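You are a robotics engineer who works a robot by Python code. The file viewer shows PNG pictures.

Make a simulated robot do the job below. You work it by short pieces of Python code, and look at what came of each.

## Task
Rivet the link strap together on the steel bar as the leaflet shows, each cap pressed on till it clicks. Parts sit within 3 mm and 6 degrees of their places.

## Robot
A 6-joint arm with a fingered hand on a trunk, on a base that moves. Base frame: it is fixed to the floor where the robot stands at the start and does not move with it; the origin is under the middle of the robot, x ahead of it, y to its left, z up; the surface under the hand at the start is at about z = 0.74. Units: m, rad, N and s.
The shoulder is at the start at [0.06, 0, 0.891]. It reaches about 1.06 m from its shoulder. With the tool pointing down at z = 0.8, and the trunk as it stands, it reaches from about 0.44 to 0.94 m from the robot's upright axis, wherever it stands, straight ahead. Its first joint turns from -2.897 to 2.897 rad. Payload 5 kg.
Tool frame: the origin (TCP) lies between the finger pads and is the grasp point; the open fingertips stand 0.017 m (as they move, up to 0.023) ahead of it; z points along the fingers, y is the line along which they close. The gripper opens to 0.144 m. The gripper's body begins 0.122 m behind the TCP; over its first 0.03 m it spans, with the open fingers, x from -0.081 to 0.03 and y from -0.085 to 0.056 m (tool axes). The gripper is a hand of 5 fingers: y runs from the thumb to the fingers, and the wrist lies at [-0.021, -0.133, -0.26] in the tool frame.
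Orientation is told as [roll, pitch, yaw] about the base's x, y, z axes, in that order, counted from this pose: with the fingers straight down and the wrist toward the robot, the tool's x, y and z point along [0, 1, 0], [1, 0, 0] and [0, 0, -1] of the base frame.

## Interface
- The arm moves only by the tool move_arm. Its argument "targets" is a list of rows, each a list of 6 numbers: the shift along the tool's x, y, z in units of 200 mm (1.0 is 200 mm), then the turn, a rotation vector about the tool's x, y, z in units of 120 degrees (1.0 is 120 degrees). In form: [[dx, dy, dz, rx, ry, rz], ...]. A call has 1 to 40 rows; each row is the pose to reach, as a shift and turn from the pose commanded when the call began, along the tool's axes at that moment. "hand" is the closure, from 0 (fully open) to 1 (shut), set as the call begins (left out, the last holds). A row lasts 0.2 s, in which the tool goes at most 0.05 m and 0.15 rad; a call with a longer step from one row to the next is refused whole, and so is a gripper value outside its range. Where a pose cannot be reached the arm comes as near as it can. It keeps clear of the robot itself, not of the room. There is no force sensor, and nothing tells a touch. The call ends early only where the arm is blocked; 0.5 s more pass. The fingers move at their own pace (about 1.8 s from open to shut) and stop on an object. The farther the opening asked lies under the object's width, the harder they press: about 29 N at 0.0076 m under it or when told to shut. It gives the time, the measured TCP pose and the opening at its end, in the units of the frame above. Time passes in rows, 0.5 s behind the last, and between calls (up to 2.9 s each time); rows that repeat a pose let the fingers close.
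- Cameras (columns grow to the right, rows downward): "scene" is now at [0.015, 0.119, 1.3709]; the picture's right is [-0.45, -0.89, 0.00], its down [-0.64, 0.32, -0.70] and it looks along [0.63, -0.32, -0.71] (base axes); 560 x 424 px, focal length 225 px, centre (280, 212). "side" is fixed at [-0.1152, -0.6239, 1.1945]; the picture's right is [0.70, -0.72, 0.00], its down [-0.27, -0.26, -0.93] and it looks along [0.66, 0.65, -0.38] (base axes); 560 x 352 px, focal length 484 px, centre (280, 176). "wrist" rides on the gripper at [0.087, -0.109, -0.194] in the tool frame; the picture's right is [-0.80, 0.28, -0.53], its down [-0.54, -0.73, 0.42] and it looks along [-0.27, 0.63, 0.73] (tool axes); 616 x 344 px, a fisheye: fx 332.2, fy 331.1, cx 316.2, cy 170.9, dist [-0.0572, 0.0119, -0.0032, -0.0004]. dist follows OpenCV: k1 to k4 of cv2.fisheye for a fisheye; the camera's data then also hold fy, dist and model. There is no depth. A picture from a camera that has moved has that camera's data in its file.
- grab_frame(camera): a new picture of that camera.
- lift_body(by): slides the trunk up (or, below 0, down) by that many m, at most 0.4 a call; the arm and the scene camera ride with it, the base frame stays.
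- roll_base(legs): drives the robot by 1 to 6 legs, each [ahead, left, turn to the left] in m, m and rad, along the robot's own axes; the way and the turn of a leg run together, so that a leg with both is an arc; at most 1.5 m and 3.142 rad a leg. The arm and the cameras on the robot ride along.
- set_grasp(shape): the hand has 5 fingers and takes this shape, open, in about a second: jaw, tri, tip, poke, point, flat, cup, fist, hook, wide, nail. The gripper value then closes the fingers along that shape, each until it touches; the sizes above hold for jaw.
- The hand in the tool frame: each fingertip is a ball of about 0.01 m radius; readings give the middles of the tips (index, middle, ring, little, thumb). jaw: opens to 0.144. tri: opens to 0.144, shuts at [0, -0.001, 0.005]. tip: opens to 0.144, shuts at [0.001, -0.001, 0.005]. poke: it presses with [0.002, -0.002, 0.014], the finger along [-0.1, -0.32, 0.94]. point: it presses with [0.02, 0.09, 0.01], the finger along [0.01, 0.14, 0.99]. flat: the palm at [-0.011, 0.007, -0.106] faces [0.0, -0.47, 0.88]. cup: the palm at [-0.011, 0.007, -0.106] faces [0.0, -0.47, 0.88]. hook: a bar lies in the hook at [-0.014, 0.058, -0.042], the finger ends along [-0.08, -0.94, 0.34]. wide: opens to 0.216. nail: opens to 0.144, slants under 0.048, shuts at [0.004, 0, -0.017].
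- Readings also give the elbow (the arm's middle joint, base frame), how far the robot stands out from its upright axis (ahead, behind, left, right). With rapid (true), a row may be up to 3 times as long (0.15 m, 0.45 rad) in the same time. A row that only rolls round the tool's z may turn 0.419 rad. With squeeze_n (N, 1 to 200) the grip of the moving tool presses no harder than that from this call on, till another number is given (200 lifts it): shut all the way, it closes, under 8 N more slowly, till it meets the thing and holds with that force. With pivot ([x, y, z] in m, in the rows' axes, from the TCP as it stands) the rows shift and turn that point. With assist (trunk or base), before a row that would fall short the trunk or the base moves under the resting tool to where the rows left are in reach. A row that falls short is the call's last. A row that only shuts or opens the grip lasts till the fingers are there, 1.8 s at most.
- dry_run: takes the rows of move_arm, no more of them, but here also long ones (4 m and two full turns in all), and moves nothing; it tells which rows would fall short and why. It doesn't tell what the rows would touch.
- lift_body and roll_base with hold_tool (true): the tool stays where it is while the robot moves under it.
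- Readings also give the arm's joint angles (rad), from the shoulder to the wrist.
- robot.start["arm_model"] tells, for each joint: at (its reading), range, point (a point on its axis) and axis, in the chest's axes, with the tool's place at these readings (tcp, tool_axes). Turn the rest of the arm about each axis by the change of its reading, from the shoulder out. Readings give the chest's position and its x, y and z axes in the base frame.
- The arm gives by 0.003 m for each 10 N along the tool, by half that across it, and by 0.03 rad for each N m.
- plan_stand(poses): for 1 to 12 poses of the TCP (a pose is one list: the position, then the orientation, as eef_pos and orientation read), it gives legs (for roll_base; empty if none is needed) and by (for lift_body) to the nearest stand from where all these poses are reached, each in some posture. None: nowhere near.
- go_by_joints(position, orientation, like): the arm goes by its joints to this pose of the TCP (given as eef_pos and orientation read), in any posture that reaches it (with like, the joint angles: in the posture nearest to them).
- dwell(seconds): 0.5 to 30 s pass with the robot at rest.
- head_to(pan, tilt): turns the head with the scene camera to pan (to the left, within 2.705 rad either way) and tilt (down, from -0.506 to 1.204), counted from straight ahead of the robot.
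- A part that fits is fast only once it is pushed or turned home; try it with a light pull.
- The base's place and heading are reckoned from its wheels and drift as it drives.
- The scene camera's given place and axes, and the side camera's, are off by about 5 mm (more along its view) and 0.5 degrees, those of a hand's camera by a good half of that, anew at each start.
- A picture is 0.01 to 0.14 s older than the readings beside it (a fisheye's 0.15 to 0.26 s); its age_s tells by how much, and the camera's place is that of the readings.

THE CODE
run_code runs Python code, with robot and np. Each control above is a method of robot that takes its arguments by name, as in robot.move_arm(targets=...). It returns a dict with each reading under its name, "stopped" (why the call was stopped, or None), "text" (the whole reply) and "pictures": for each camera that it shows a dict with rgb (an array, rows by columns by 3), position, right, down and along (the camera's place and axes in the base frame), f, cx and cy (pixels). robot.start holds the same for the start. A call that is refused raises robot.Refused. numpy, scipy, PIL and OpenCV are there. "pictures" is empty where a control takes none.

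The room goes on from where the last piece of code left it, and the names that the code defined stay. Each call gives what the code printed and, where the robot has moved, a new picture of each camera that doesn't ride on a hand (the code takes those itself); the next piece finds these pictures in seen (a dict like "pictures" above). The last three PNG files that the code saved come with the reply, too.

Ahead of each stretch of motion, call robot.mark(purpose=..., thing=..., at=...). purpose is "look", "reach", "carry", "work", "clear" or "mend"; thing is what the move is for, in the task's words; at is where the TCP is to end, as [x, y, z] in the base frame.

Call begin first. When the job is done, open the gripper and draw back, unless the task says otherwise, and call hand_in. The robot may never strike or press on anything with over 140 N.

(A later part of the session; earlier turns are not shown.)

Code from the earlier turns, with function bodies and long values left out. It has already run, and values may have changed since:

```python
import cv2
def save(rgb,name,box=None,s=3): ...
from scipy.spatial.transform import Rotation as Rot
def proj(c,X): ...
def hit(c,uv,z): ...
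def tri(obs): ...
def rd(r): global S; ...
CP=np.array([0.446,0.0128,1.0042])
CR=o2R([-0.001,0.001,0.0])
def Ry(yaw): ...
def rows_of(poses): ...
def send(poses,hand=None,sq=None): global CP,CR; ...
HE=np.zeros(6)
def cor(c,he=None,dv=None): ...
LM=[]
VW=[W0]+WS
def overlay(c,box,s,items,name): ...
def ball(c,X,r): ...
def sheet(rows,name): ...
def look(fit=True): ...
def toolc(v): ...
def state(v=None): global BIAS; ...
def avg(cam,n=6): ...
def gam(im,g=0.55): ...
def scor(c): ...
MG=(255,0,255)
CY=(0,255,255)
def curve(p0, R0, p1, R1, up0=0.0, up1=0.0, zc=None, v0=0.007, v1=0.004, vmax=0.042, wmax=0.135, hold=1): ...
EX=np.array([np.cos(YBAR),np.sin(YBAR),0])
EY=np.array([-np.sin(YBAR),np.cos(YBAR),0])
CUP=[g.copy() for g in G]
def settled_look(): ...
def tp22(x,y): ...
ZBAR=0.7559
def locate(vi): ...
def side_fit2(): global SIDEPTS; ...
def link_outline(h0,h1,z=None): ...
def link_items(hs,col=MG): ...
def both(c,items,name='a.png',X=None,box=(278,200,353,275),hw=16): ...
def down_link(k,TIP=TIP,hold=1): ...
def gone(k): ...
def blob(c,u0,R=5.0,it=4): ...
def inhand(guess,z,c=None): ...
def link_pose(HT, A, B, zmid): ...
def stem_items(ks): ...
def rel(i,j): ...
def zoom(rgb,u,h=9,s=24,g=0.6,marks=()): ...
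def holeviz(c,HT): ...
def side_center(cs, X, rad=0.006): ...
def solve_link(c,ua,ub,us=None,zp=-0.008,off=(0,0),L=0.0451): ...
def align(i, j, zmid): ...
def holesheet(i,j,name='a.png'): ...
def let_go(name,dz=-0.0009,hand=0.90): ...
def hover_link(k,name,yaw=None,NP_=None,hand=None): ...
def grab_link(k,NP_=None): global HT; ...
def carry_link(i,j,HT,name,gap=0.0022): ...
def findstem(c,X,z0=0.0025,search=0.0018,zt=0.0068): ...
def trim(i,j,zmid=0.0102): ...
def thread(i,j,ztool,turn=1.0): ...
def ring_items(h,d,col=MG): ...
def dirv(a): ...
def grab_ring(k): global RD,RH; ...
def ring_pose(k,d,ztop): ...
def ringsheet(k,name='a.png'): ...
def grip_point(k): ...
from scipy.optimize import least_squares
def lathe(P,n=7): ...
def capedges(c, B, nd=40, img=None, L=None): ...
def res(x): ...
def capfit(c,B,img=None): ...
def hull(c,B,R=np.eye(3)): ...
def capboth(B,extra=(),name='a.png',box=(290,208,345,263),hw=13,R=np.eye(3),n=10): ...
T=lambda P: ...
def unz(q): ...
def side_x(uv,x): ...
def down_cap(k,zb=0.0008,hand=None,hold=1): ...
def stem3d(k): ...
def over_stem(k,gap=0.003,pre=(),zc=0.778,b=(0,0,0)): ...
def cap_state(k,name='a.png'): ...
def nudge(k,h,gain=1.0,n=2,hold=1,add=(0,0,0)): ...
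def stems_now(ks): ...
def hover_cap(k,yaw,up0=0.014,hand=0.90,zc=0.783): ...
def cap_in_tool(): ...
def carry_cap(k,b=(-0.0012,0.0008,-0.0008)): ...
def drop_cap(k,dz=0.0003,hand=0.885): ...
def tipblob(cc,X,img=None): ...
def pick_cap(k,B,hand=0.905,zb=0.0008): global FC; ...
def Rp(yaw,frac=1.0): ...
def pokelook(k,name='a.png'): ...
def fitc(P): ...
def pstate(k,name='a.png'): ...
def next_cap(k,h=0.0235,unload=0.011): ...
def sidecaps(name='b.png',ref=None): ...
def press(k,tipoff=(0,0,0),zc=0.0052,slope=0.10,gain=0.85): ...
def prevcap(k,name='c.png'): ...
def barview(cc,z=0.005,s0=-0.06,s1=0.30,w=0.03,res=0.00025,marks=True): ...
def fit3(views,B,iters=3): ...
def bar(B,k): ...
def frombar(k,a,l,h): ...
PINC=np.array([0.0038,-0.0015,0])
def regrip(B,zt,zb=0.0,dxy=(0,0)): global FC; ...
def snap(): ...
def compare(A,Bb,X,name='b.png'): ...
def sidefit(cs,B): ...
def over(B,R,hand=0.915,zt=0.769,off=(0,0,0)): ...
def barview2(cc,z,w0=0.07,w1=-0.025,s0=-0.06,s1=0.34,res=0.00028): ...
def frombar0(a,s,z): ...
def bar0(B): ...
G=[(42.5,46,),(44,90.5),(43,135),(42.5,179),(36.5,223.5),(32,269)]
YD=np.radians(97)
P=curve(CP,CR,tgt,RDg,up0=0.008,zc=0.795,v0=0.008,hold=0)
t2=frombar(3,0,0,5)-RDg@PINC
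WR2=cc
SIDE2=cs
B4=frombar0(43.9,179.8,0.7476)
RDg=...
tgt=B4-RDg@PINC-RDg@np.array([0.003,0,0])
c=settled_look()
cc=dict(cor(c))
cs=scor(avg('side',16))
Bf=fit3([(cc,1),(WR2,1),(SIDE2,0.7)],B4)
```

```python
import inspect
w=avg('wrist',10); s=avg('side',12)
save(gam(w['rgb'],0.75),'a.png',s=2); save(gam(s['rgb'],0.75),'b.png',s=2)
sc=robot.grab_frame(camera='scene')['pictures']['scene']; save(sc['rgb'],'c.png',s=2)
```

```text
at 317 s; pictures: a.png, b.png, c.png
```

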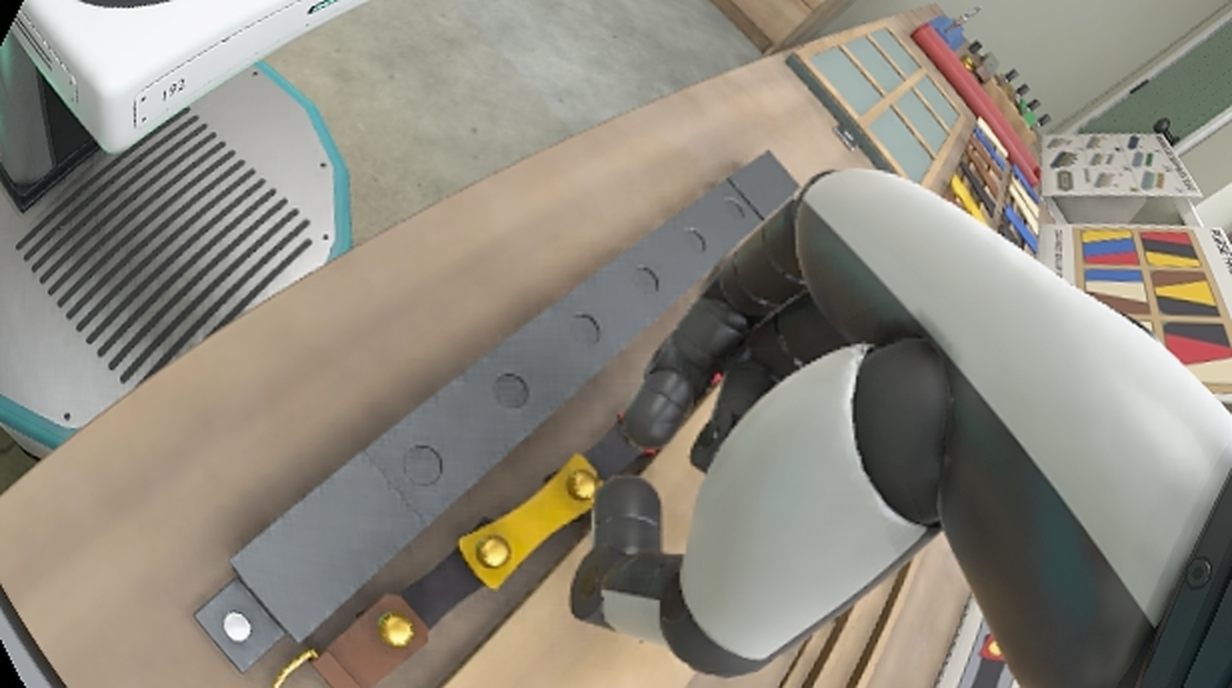

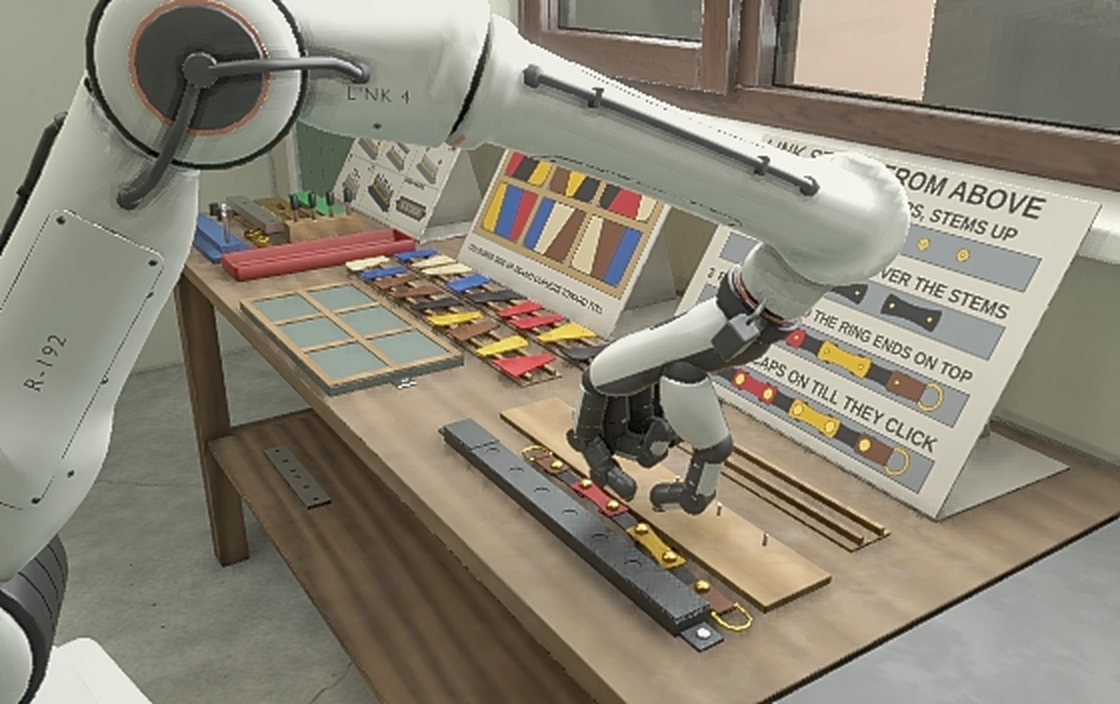

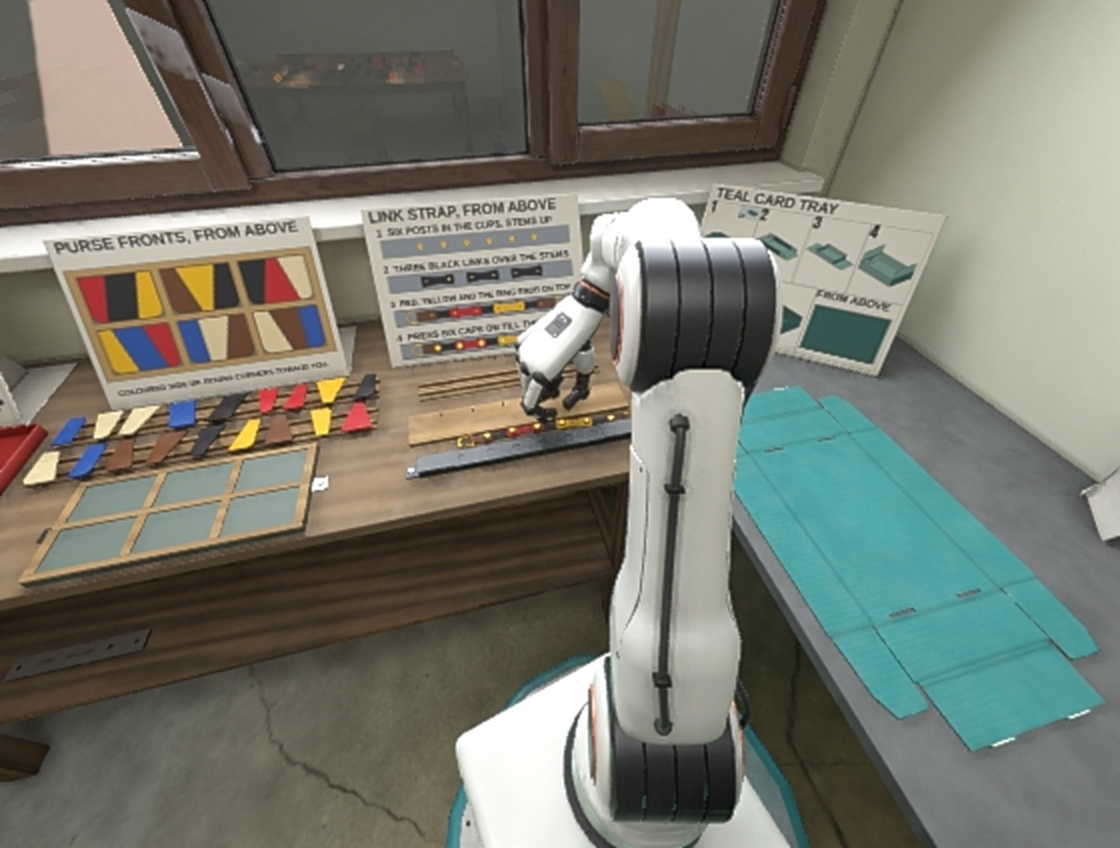

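```python
c=VW[-1]; print(c.get('dv'), HE)
cw=dict(cor(c)); cw['rgb']=gam(avg('wrist',16)['rgb'],0.8)
th=np.linspace(0,2*np.pi,60)
def circ(C,r): return C+r*np.stack([np.cos(th),np.sin(th),0*th],1)
items=[(circ(np.r_[CUP[k][:2],ZBAR],0.0064),MG) for k in range(6)]
items+=[(np.array([frombar0(a,s,ZBAR) for s in np.linspace(-20,245,40)]),CY) for a in (-16,16)]
overlay(cw,(170,80,400,280),5,items,'a.png'); overlay(cw,(170,80,400,280),5,[],'b.png')
print(S['eef_pos'],S['orientation'],S['fingertips'])
```

```text
[ 0.00071532 -0.00019587 -0.00029846 -0.00043622 -0.00022452 -0.00094914] [0.001449   0.00008811 0.00117586 0.00188566 0.00411578 0.0024064 ]
[0.4455, -0.1801, 0.7659] [0.003, 0.018, 1.696] [[0.0045, 0.0181, -0.0152], [-0.0123, -0.0061, -0.0672], [-0.0348, -0.0104, -0.0788], [-0.0524, -0.011, -0.0883], [0.0031, -0.0179, -0.0177]]
at 317 s; pictures: a.png, b.png
```

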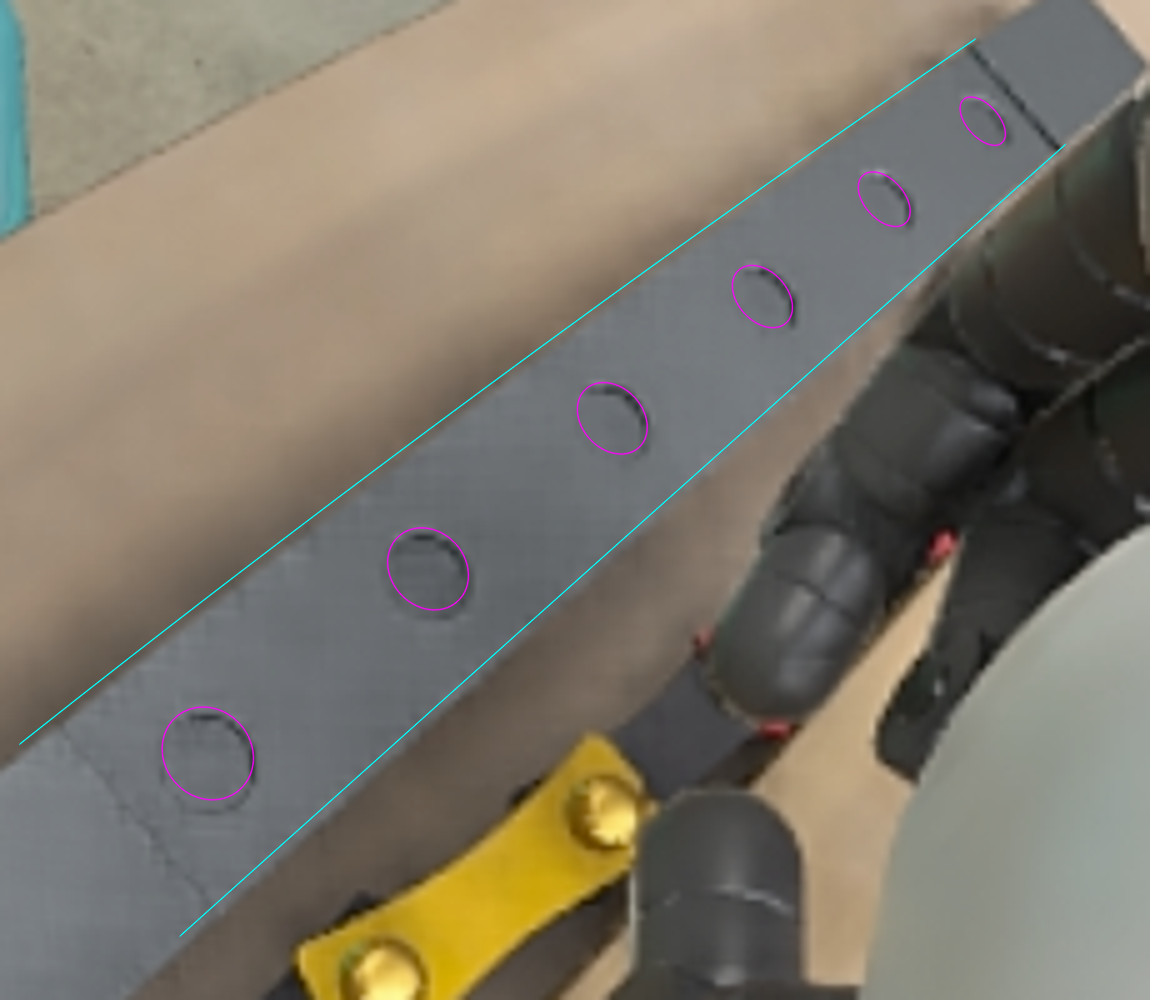

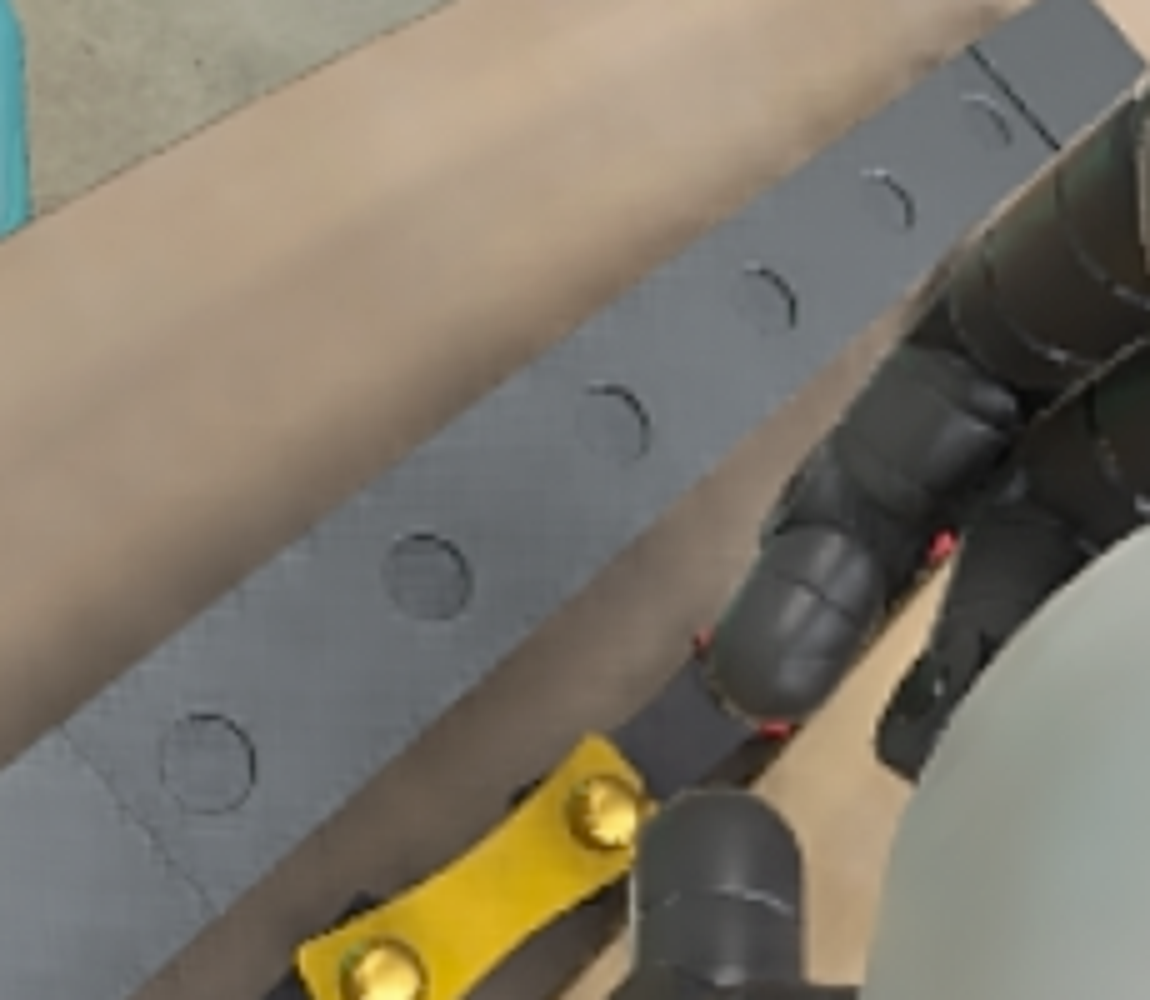

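```python
from scipy.ndimage import map_coordinates, gaussian_filter1d
def samp(img,uv): return map_coordinates(img,[uv[...,1],uv[...,0]],order=3,mode='nearest')
def rim_pts(cc,G,k,r0=0.0069,n=48):
    out=[]; C=np.r_[CUP[k][:2],ZBAR]; rr=np.arange(-0.0022,0.0022,0.00005)
    for a in np.linspace(0,2*np.pi,n,endpoint=False):
        e=np.array([np.cos(a),np.sin(a),0]); v=C-cc['position']; v[2]=0; v/=np.linalg.norm(v)
        uv=proj(cc,C+(r0+rr)[:,None]*e); p=samp(G,uv); g=np.gradient(gaussian_filter1d(p,3))
        i=np.argmax(g[5:-5])+5
        out.append((uv[i],g[i],e@v,r0+rr[i]))
    return out
W0=avg('wrist',30); G0=W0['rgb'].astype(float).mean(2)
cw=dict(cor(c)); cw['rgb']=gam(W0['rgb'],0.8)
ims=[]
for k in range(6):
    R_=rim_pts(cw,G0,k); u=proj(cw,np.r_[CUP[k][:2],ZBAR])
    im=np.clip((W0['rgb'].astype(float)-50)*3,0,255).astype(np.uint8)
    ims.append(zoom(im,u,h=13,s=14,g=1,marks=[(r[0],MG) for r in R_ if r[1]>0.35]))
sheet([ims[:3],ims[3:]],'a.png')
```

```text
at 317 s; pictures: a.png
```

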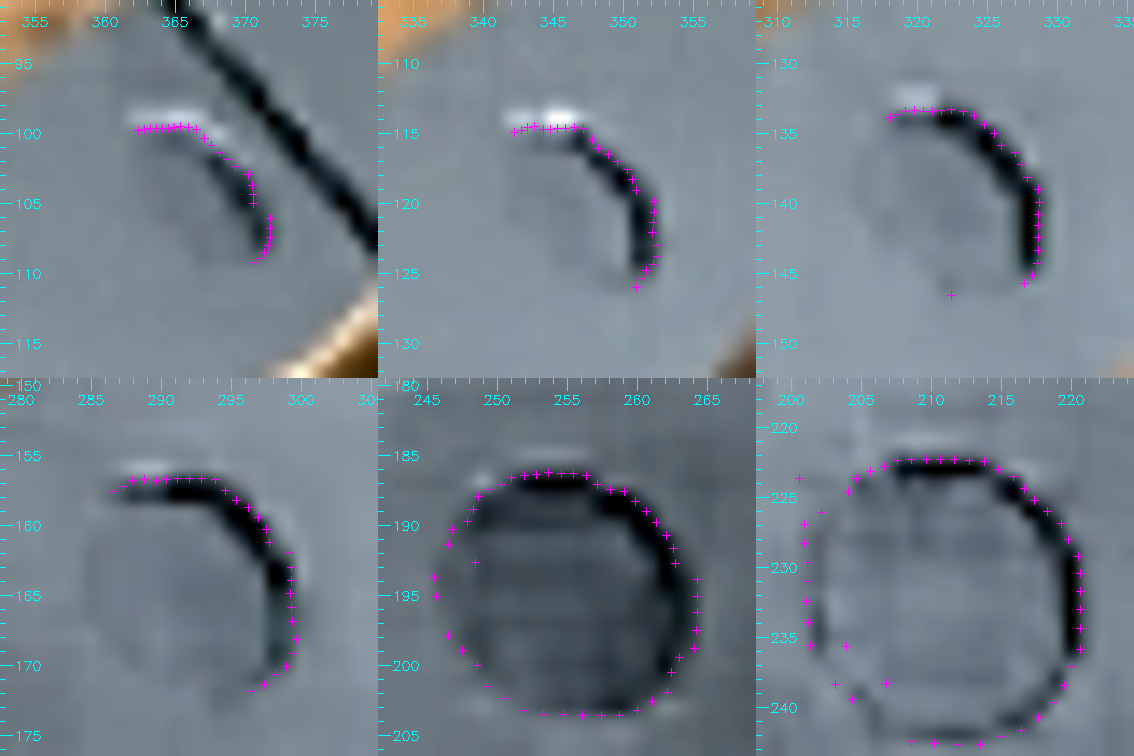

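```python
def hitN(cc,uv,z): return np.array([hit(cc,u,z) for u in uv])
def cuploc(v,img,ks=range(6),rfix=None,sigr=0.003,show=True):
    G=img.astype(float).mean(2); d=np.zeros(6) if v.get('dv') is None else v['dv'].copy(); r=0.0069
    sig=np.r_[[0.0015]*3,[sigr]*3]
    for it in range(2):
        cc=cor(v,None,d); O=[(k,np.array([q[0] for q in rim_pts(cc,G,k) if q[1]>0.35])) for k in ks]; O=[o for o in O if len(o[1])>4]
        def f(x):
            cc=cor(v,None,x[:6]*1e-3); rr=x[6]*1e-3 if rfix is None else rfix
            return np.concatenate([(np.linalg.norm((hitN(cc,u,ZBAR)-CUP[k])[:,:2],axis=1)-rr)/0.00035 for k,u in O]+[x[:6]*1e-3/sig,[(x[6]-6.9)/1]])
        g=least_squares(f,np.r_[d*1e3,r*1e3],loss='soft_l1',f_scale=1.0); d=g.x[:6]*1e-3; r=g.x[6]*1e-3
    v['dv']=d
    if show: print('dv',np.round(d*1e3,2),'r',round(r*1e3,2),'n',[(k,len(u)) for k,u in O],'med',round(float(np.median(np.abs(g.fun))*0.35),2),'mm; sd',np.round(np.sqrt(np.diag(np.linalg.inv(g.jac.T@g.jac))),2))
    return d
cuploc(c,W0['rgb']); tp,tR=state()
cw=dict(cor(c)); cw['rgb']=W0['rgb']; cs=scor(avg('side',24))
BB={}
for k,(a,s) in {3:(44.3,179.9),4:(38,224),5:(33,269)}.items():
    B=frombar0(a,s,0.747); B1=fit3([(cw,1),(cs,1)],B); BB[k]=B1; print(k+1,bar0(B1), 'wrist only at .747', bar0(capfit(cw,B)[0]))
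print('cap4 in tool',np.round(tR.T@(BB[3]-tp)*1000,2))
cw['rgb']=gam(cw['rgb'],0.7)
overlay(cw,(180,200,340,335),7,[(hull(cw,BB[k]),MG) for k in BB],'a.png')
```

```text
dv [ 0.17  1.35 -1.46  0.55  0.12 -0.31] r 6.99 n [(0, 26), (1, 25), (2, 25), (3, 26), (4, 46), (5, 46)] med 0.21 mm; sd [0.56 0.2  0.64 1.73 2.72 0.54 0.04]
tool [ 443.97 -178.38  766.47] bias [ 0.2   0.47 -2.53] rot err mrad [-2.1  1.7  1.2]
4 [ 43.49 179.5  747.44] wrist only at .747 [ 43.53 179.18 747.  ]
5 [ 38.23 223.81 747.39] wrist only at .747 [ 38.25 223.63 747.  ]
6 [ 33.27 269.73 747.64] wrist only at .747 [ 33.23 269.44 747.  ]
cap4 in tool [ 7.31 -1.15 19.06]
at 317 s; pictures: a.png
```

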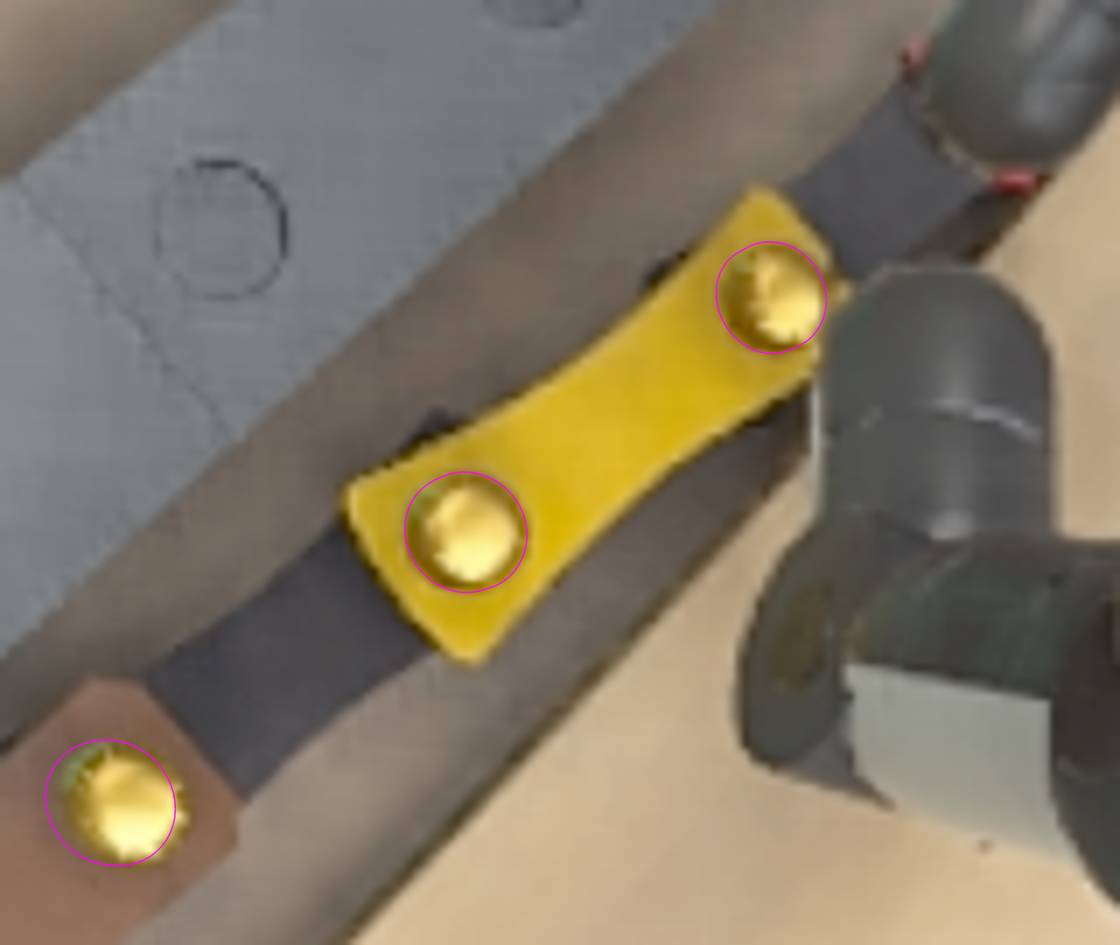

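```python
B4=BB[3].copy()
tgt=B4-tR@PINC; tgt[2]=0.7470
d=tgt-tp; print(np.round(d*1000,2))
robot.mark(purpose='mend',thing='link strap',at=[float(tgt[0]),float(tgt[1]),0.7406])
p0=CP.copy()
r=send([(p0+d*[0.45,0.45,0.3],CR),(p0+d*[0.85,0.85,0.6],CR),(p0+d*[1,1,0.85],CR),(p0+d,CR),(p0+d,CR)],hand=0.928)
def look2(n=20,ks=range(6),**k):
    c=look(fit=False); c['dv']=VW[-2]['dv']*0; W=avg('wrist',n); c['avg']=W['rgb']; 
    c['dv']=np.array([0,0.0007,-0.0007,0,0,0]); cuploc(c,W['rgb'],ks,**k); tp,tR=state(); cw=dict(cor(c)); cw['rgb']=W['rgb']; cs=scor(avg('side',24))
    return c,cw,cs,tp,tR
c,cw,cs,tp,tR=look2()
print('cap4 in tool',np.round(tR.T@(B4-tp)*1000,2), S['fingertips'][0],S['fingertips'][4])
cwg=dict(cw); cwg['rgb']=gam(cw['rgb'],0.7); csg=dict(cs); csg['rgb']=gam(cs['rgb'],0.6)
overlay(cwg,(200,170,380,330),6,[(hull(cw,BB[k]),MG) for k in BB],'a.png')
u=proj(cs,B4).astype(int); overlay(csg,(u[0]-35,u[1]-30,u[0]+45,u[1]+30),14,[(hull(cs,BB[k]),MG) for k in BB],'b.png')
```

```text
[ -3.51  -0.45 -19.47]
t 318.3 cmd [ 0.4403 -0.1793  0.7495] meas-cmd mm [-0.1  0.5  0.5] ori [0.003, 0.018, 1.696] cmd [-0.     0.017  1.693] w 0.0104  
dv [-1.59  1.29  1.89  0.92  0.73 -1.79] r 6.99 n [(0, 23), (1, 24), (2, 30), (3, 28), (4, 47), (5, 47)] med 0.22 mm; sd [0.57 0.18 0.62 1.68 2.97 0.64 0.05]
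tool [ 437.99 -176.69  751.79] bias [-2.26  2.62  2.26] rot err mrad [-1.   3.8  0.3]
cap4 in tool [ 1.6  -3.85  4.42] [0.0039, 0.016, -0.0165] [0.0028, -0.0171, -0.0175]
at 318 s; pictures: scene, side, a.png, b.png
```

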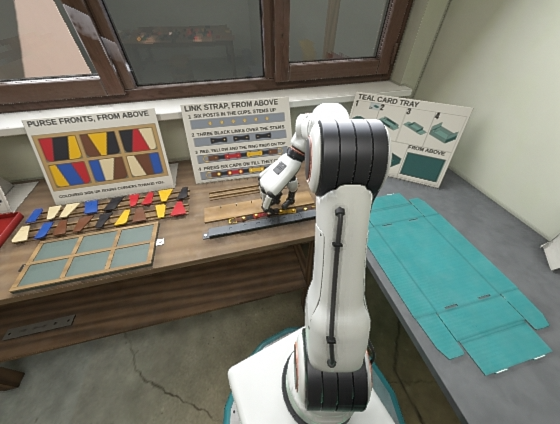

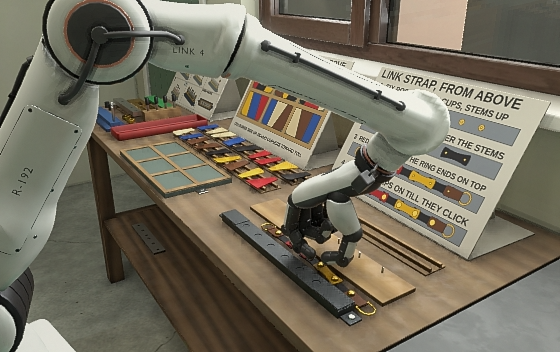

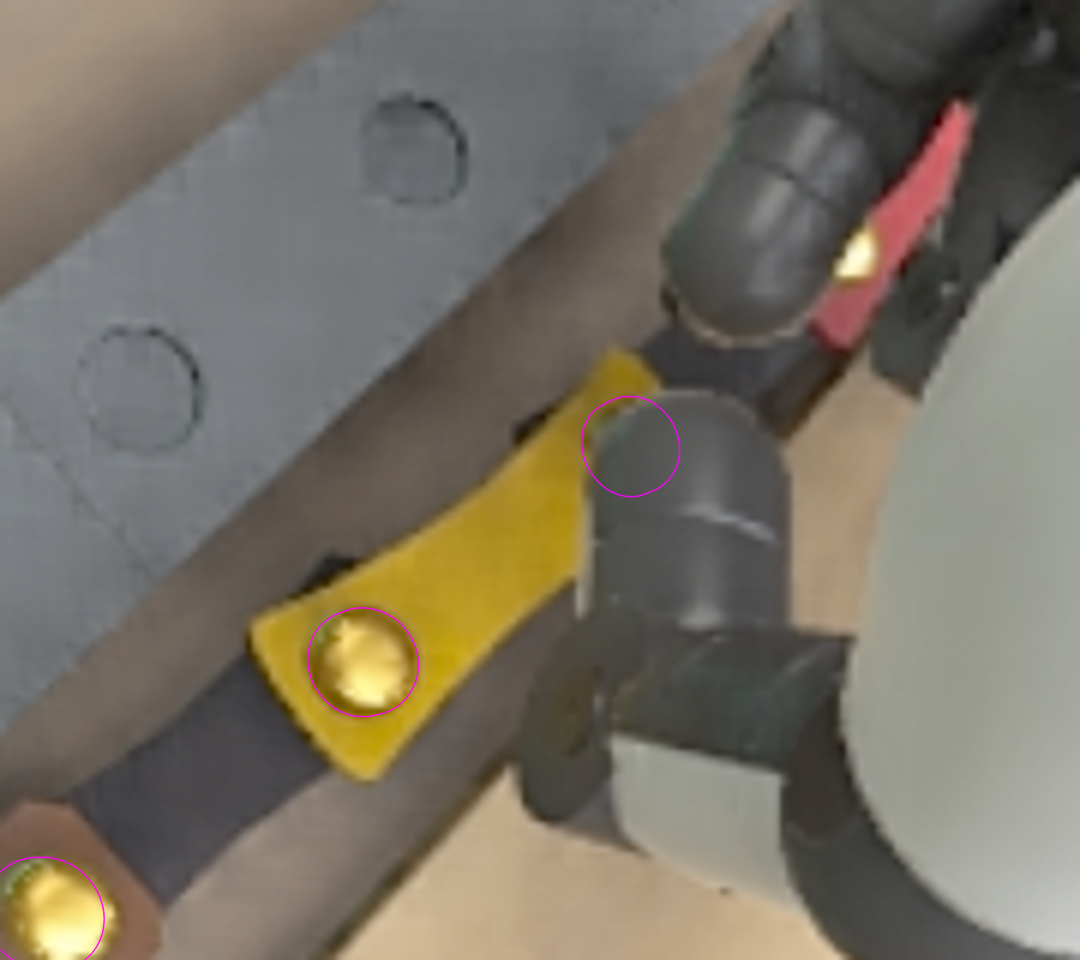

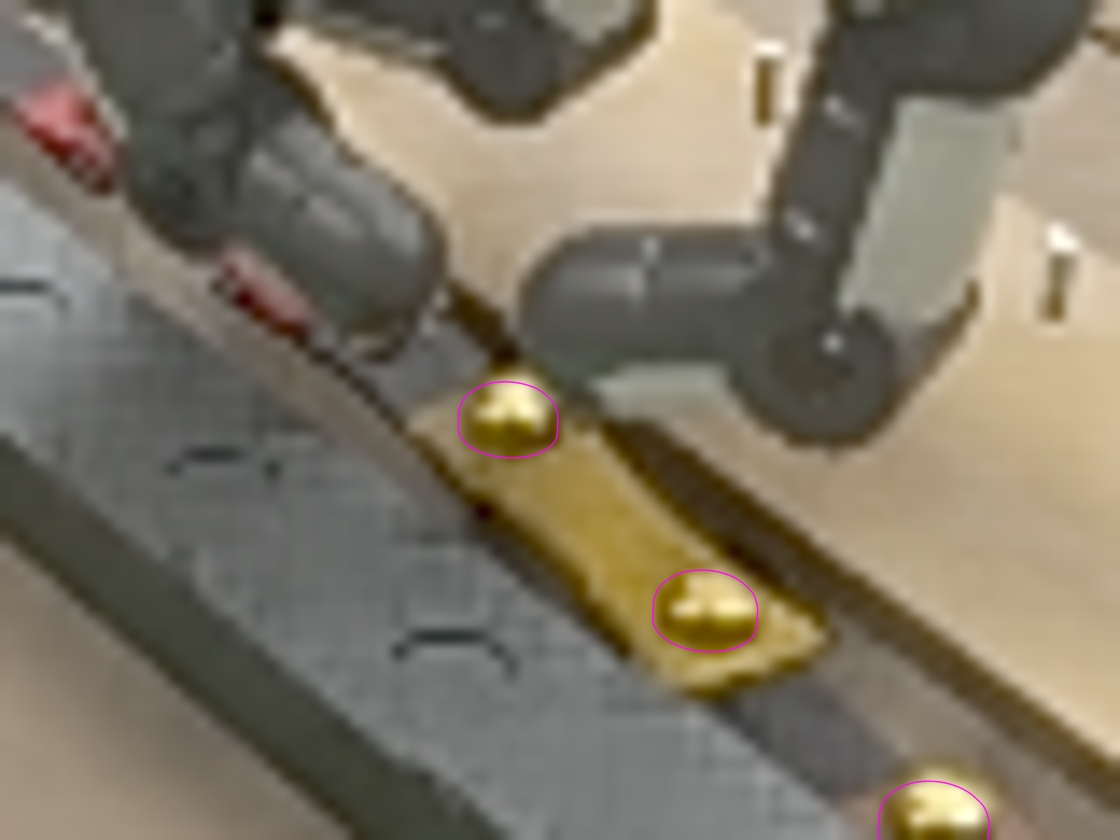

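```python
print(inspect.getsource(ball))
print(S['eef_pos'],c.get('age_s'))
c2,cw,cs,tp,tR=look2()
FT=np.array(S['fingertips']); 
items=lambda cc:[(ball(cc,tp+tR@FT[i],0.0095),(0,255,0)) for i in (0,4)]+[(hull(cc,B4),MG)]
cwg=dict(cw); cwg['rgb']=gam(cw['rgb'],0.7); csg=dict(cs); csg['rgb']=gam(cs['rgb'],0.6)
overlay(cwg,(270,180,360,280),9,items(cw),'a.png')
u=proj(cs,B4).astype(int); overlay(csg,(u[0]-30,u[1]-25,u[0]+35,u[1]+15),17,items(cs),'b.png')
print('cap4 in tool',np.round(tR.T@(B4-tp)*1000,2))
```

```text
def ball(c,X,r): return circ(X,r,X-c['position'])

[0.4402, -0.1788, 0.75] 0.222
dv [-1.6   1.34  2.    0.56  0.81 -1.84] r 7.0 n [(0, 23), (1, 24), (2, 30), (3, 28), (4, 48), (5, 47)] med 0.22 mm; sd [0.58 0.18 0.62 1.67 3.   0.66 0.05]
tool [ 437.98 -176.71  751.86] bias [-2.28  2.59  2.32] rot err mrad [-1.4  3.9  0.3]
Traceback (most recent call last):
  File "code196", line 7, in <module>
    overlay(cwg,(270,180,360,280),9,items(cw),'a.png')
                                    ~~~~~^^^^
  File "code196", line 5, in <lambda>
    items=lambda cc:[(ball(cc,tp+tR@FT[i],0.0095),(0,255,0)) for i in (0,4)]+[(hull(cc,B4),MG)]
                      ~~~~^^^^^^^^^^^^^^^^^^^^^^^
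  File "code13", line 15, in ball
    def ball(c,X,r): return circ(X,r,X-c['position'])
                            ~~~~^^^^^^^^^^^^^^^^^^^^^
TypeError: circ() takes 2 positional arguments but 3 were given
at 318 s; pictures: none, as the robot has not moved
```

```python
def circ(C,r,n=(0,0,1)):
    n=np.array(n,float); n/=np.linalg.norm(n); a=np.cross(n,[1,0,0] if abs(n[0])<0.9 else [0,1,0]); a/=np.linalg.norm(a); b=np.cross(n,a)
    t=np.linspace(0,2*np.pi,61)[:,None]; return np.asarray(C)+r*(np.cos(t)*a+np.sin(t)*b)
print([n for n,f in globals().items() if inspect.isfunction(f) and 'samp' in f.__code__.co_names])
overlay(cwg,(270,180,360,280),9,items(cw),'a.png')
u=proj(cs,B4).astype(int); overlay(csg,(u[0]-30,u[1]-25,u[0]+35,u[1]+15),17,items(cs),'b.png')
print('cap4 in tool',np.round(tR.T@(B4-tp)*1000,2))
```

```text
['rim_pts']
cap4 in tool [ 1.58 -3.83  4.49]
at 318 s; pictures: a.png, b.png
```

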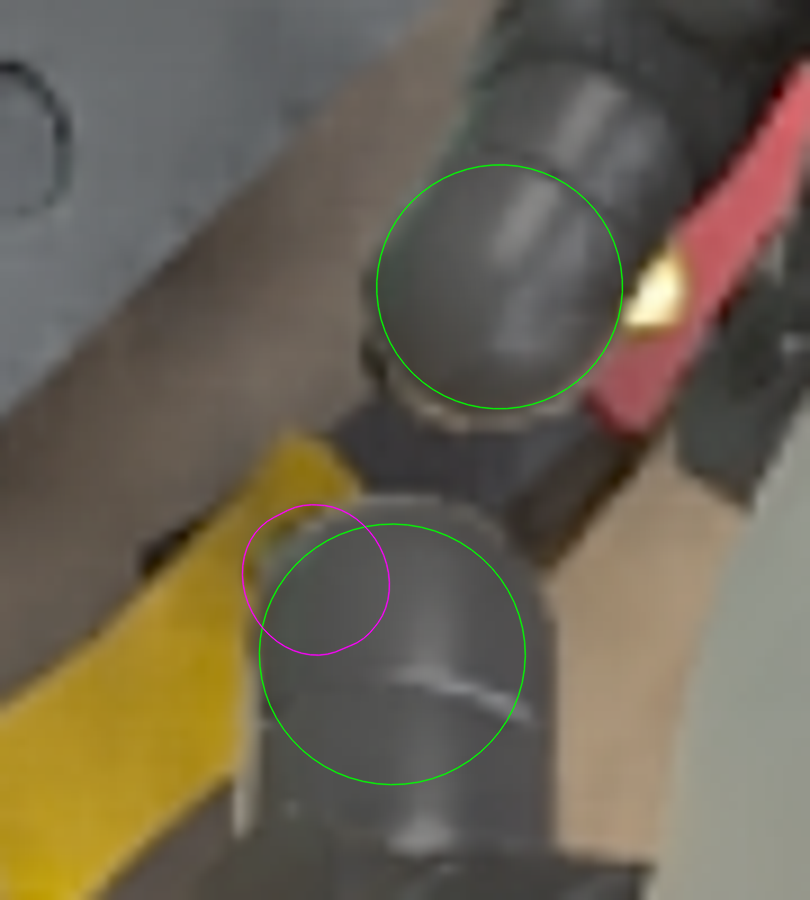

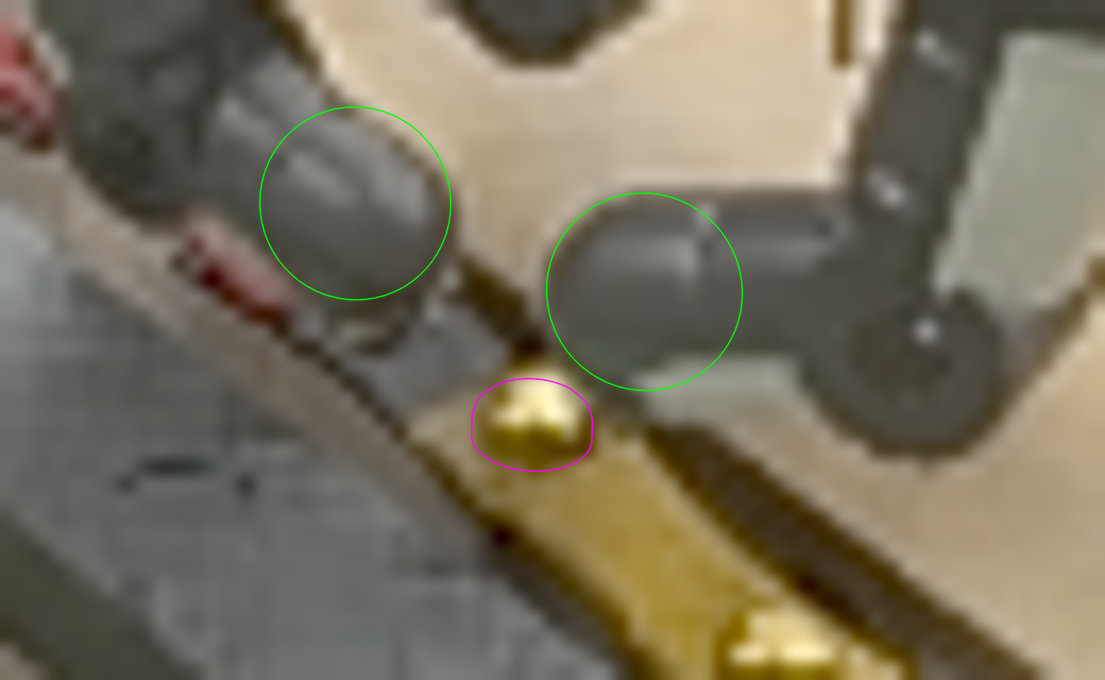

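```python
uw=np.array([200+572/6-.5,170+715/6-.5]); us=np.array([u[0]-30+912/17-.5,u[1]-25+366/17-.5])
X,e=tri([(cw,uw),(cs,us)]); print(bar0(X),e,np.round(tR.T@(X-tp)*1000,1))
n=tR[:,0]
it=[(circ(X,0.0095,n),(0,255,0)),(circ(X-0.02*n,0.0095,n),CY)]
overlay(cwg,(270,250,360,320),9,it,'a.png'); overlay(csg,(u[0]-10,u[1]-20,u[0]+45,u[1]+15),17,it,'b.png')
# yellow link end relative to cap 4
for uv in [(200+615/6-.5,170+345/6-.5),(200+250/6-.5,170+628/6-.5),(200+372/6-.5,170+783/6-.5)]: print(bar0(hit(cw,uv,0.7474)))
```

```text
[ 52.28 223.64 776.48] [array([-0.05,  1.96]), array([-0.73, -0.18])] [  8.6 -48.8 -23.7]
[ 33.8  170.68 747.4 ]
[ 27.11 230.39 747.4 ]
[ 48.39 232.58 747.4 ]
at 318 s; pictures: a.png, b.png
```

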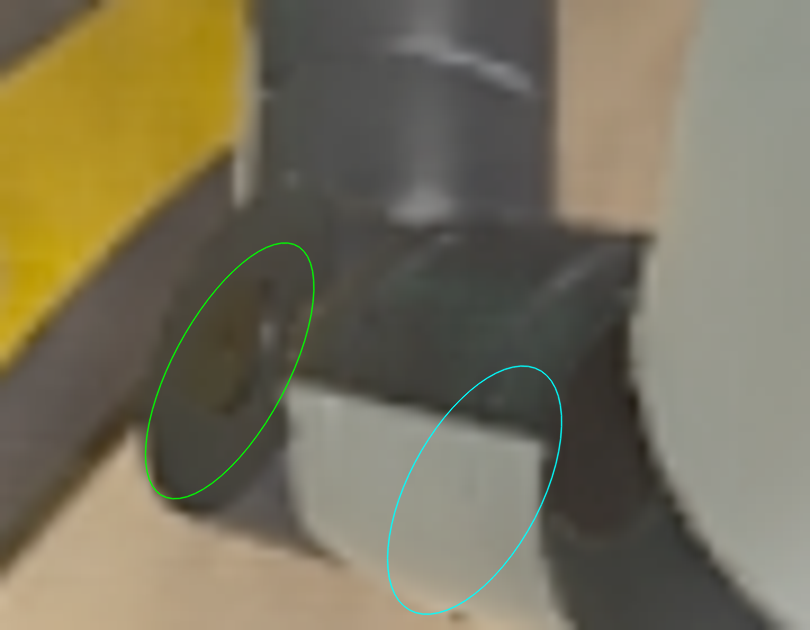

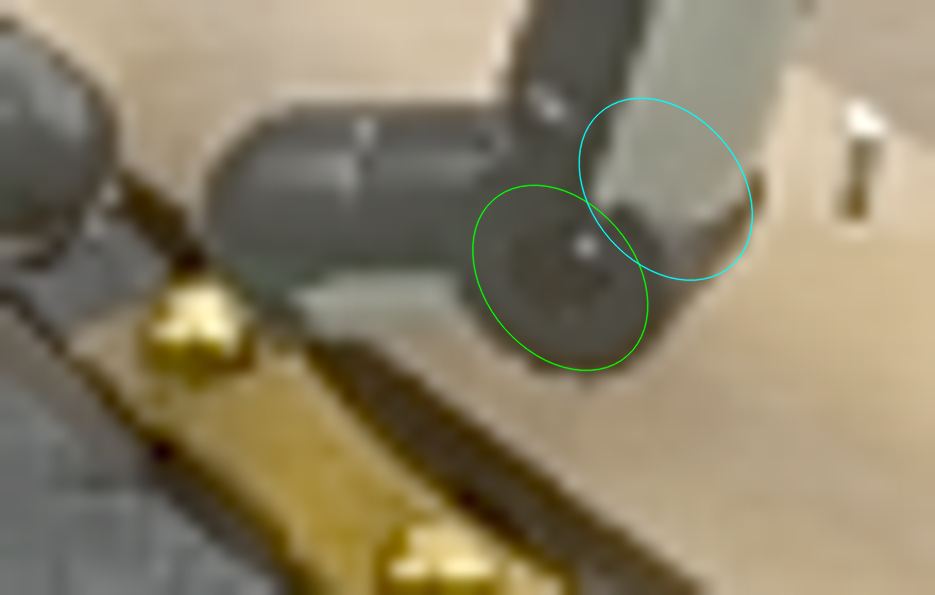

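```python
tgt=B4-tR@(PINC+np.array([0,0.0008,0])); tgt[2]=0.7408
d=tgt-tp; print(np.round(d*1000,2)); p0=CP.copy()
r=send([(p0+d*[0.8,0.8,0.25],CR),(p0+d*[1,1,0.55],CR),(p0+d*[1,1,0.82],CR),(p0+d,CR),(p0+d,CR)])
c,cw,cs,tp,tR=look2()
print('cap4 in tool',np.round(tR.T@(B4-tp)*1000,2), S['fingertips'][0],S['fingertips'][4])
def show4(cw,cs,B,extra=(),box=(270,185,360,275),hw=20,name='a.png',balls=True):
    tp,tR=toolc(VW[-1]); FT=np.array(S['fingertips'])
    it=lambda cc:([(ball(cc,tp+tR@FT[i],0.0095),(0,255,0)) for i in (0,4)] if balls else [])+[(hull(cc,B),MG)]+list(extra)
    cwg=dict(cw); cwg['rgb']=gam(cw['rgb'],0.65); csg=dict(cs); csg['rgb']=gam(cs['rgb'],0.6)
    a=overlay(cwg,box,700/(box[3]-box[1]),it(cw),None); u=proj(cs,B+[0,0,.005]).astype(int)
    b=overlay(csg,(u[0]-hw,u[1]-hw,u[0]+hw,u[1]+hw),700/(2*hw),it(cs),None); h=min(a.shape[0],b.shape[0]); sheet([[a[:h],b[:h]]],name)
show4(cw,cs,B4)
```

```text
[  2.58  -2.92 -11.06]
t 319.5 cmd [ 0.4428 -0.1822  0.7385] meas-cmd mm [1.1 1.7 2. ] ori [0.001, 0.02, 1.696] cmd [-0.     0.017  1.693] w 0.0111  
dv [-1.42  1.37 -0.35  1.79  0.43 -2.03] r 6.99 n [(0, 25), (1, 26), (2, 29), (3, 27), (4, 47), (5, 48)] med 0.22 mm; sd [0.53 0.17 0.57 1.61 2.89 0.59 0.04]
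tool [ 441.45 -179.49  739.94] bias [-1.39  2.73  1.47] rot err mrad [-1.3  2.1 -0.1]
cap4 in tool [ 4.72 -0.87 -7.48] [0.0039, 0.016, -0.0165] [0.0031, -0.0158, -0.018]
at 320 s; pictures: scene, side, a.png
```

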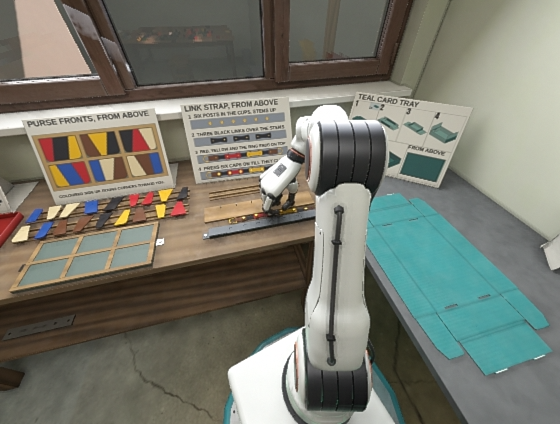

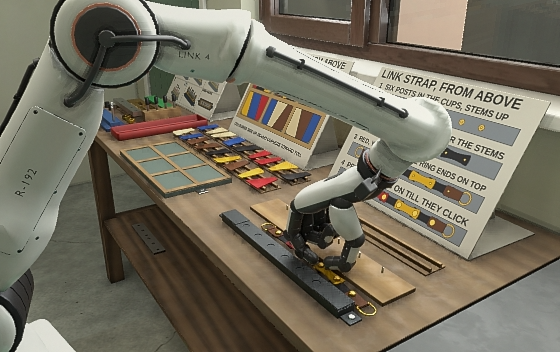

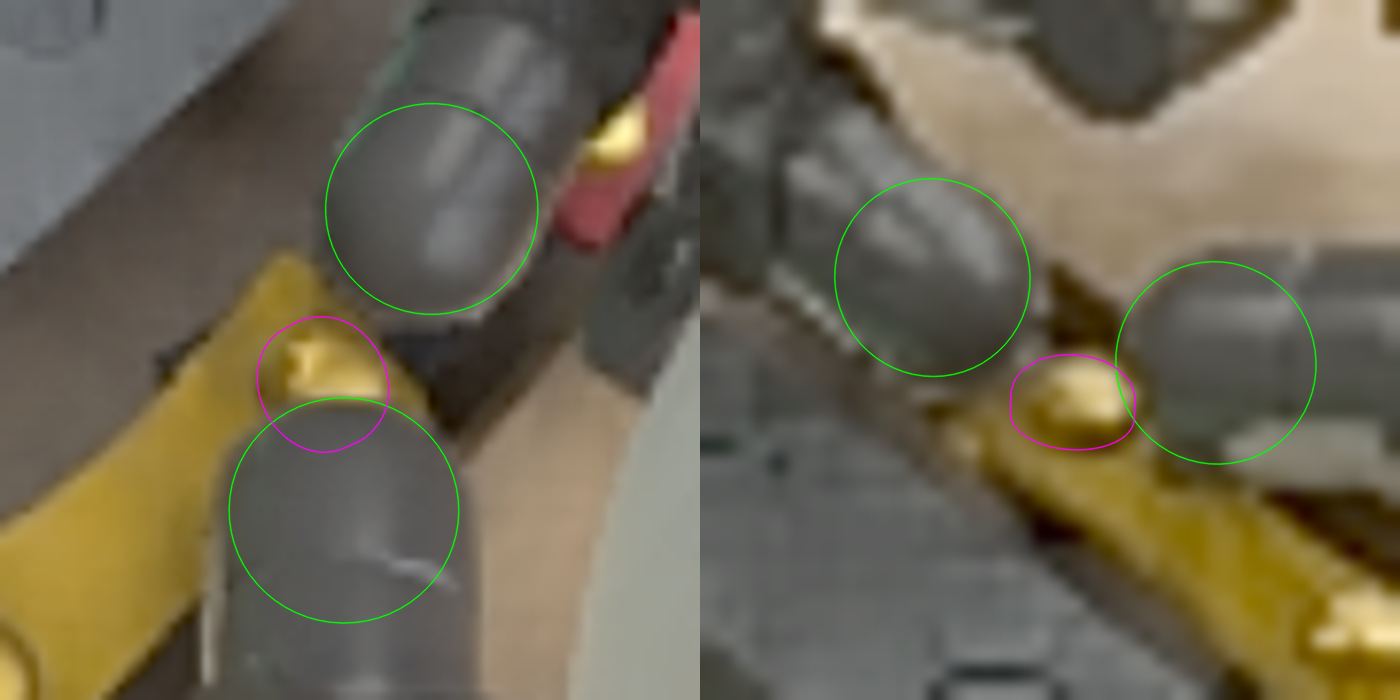

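```python
r=send([(CP,CR)],hand=1.0,sq=5); print(r['fingertips'][0],r['fingertips'][4])
c,cw,cs,tp,tR=look2()
Bh=tp+tR@np.array([4.3e-3,-1.5e-3,-7.0e-3]); Bh[2]=0.7474
show4(cw,cs,Bh)
cwg=dict(cw); cwg['rgb']=gam(cw['rgb'],0.7)
overlay(cwg,(170,170,400,340),5,[(hull(cw,BB[k]),MG) for k in BB],'b.png')
```

```text
t 320.6 cmd [ 0.4428 -0.1822  0.7385] meas-cmd mm [1.  2.1 1.6] ori [0.001, 0.018, 1.696] cmd [-0.     0.017  1.693] w 0.006  
[0.0035, 0.0124, -0.0146] [0.0029, -0.0144, -0.0182]
dv [-1.47  1.64  0.14 -1.65  0.93 -1.88] r 7.02 n [(0, 25), (1, 27), (2, 28), (3, 27), (4, 47), (5, 46)] med 0.19 mm; sd [0.55 0.17 0.55 1.57 3.04 0.55 0.04]
tool [ 441.1  -179.52  739.55] bias [-1.74  2.7   1.08] rot err mrad [-3.9  3.1 -0.1]
at 321 s; pictures: scene, side, a.png, b.png
```

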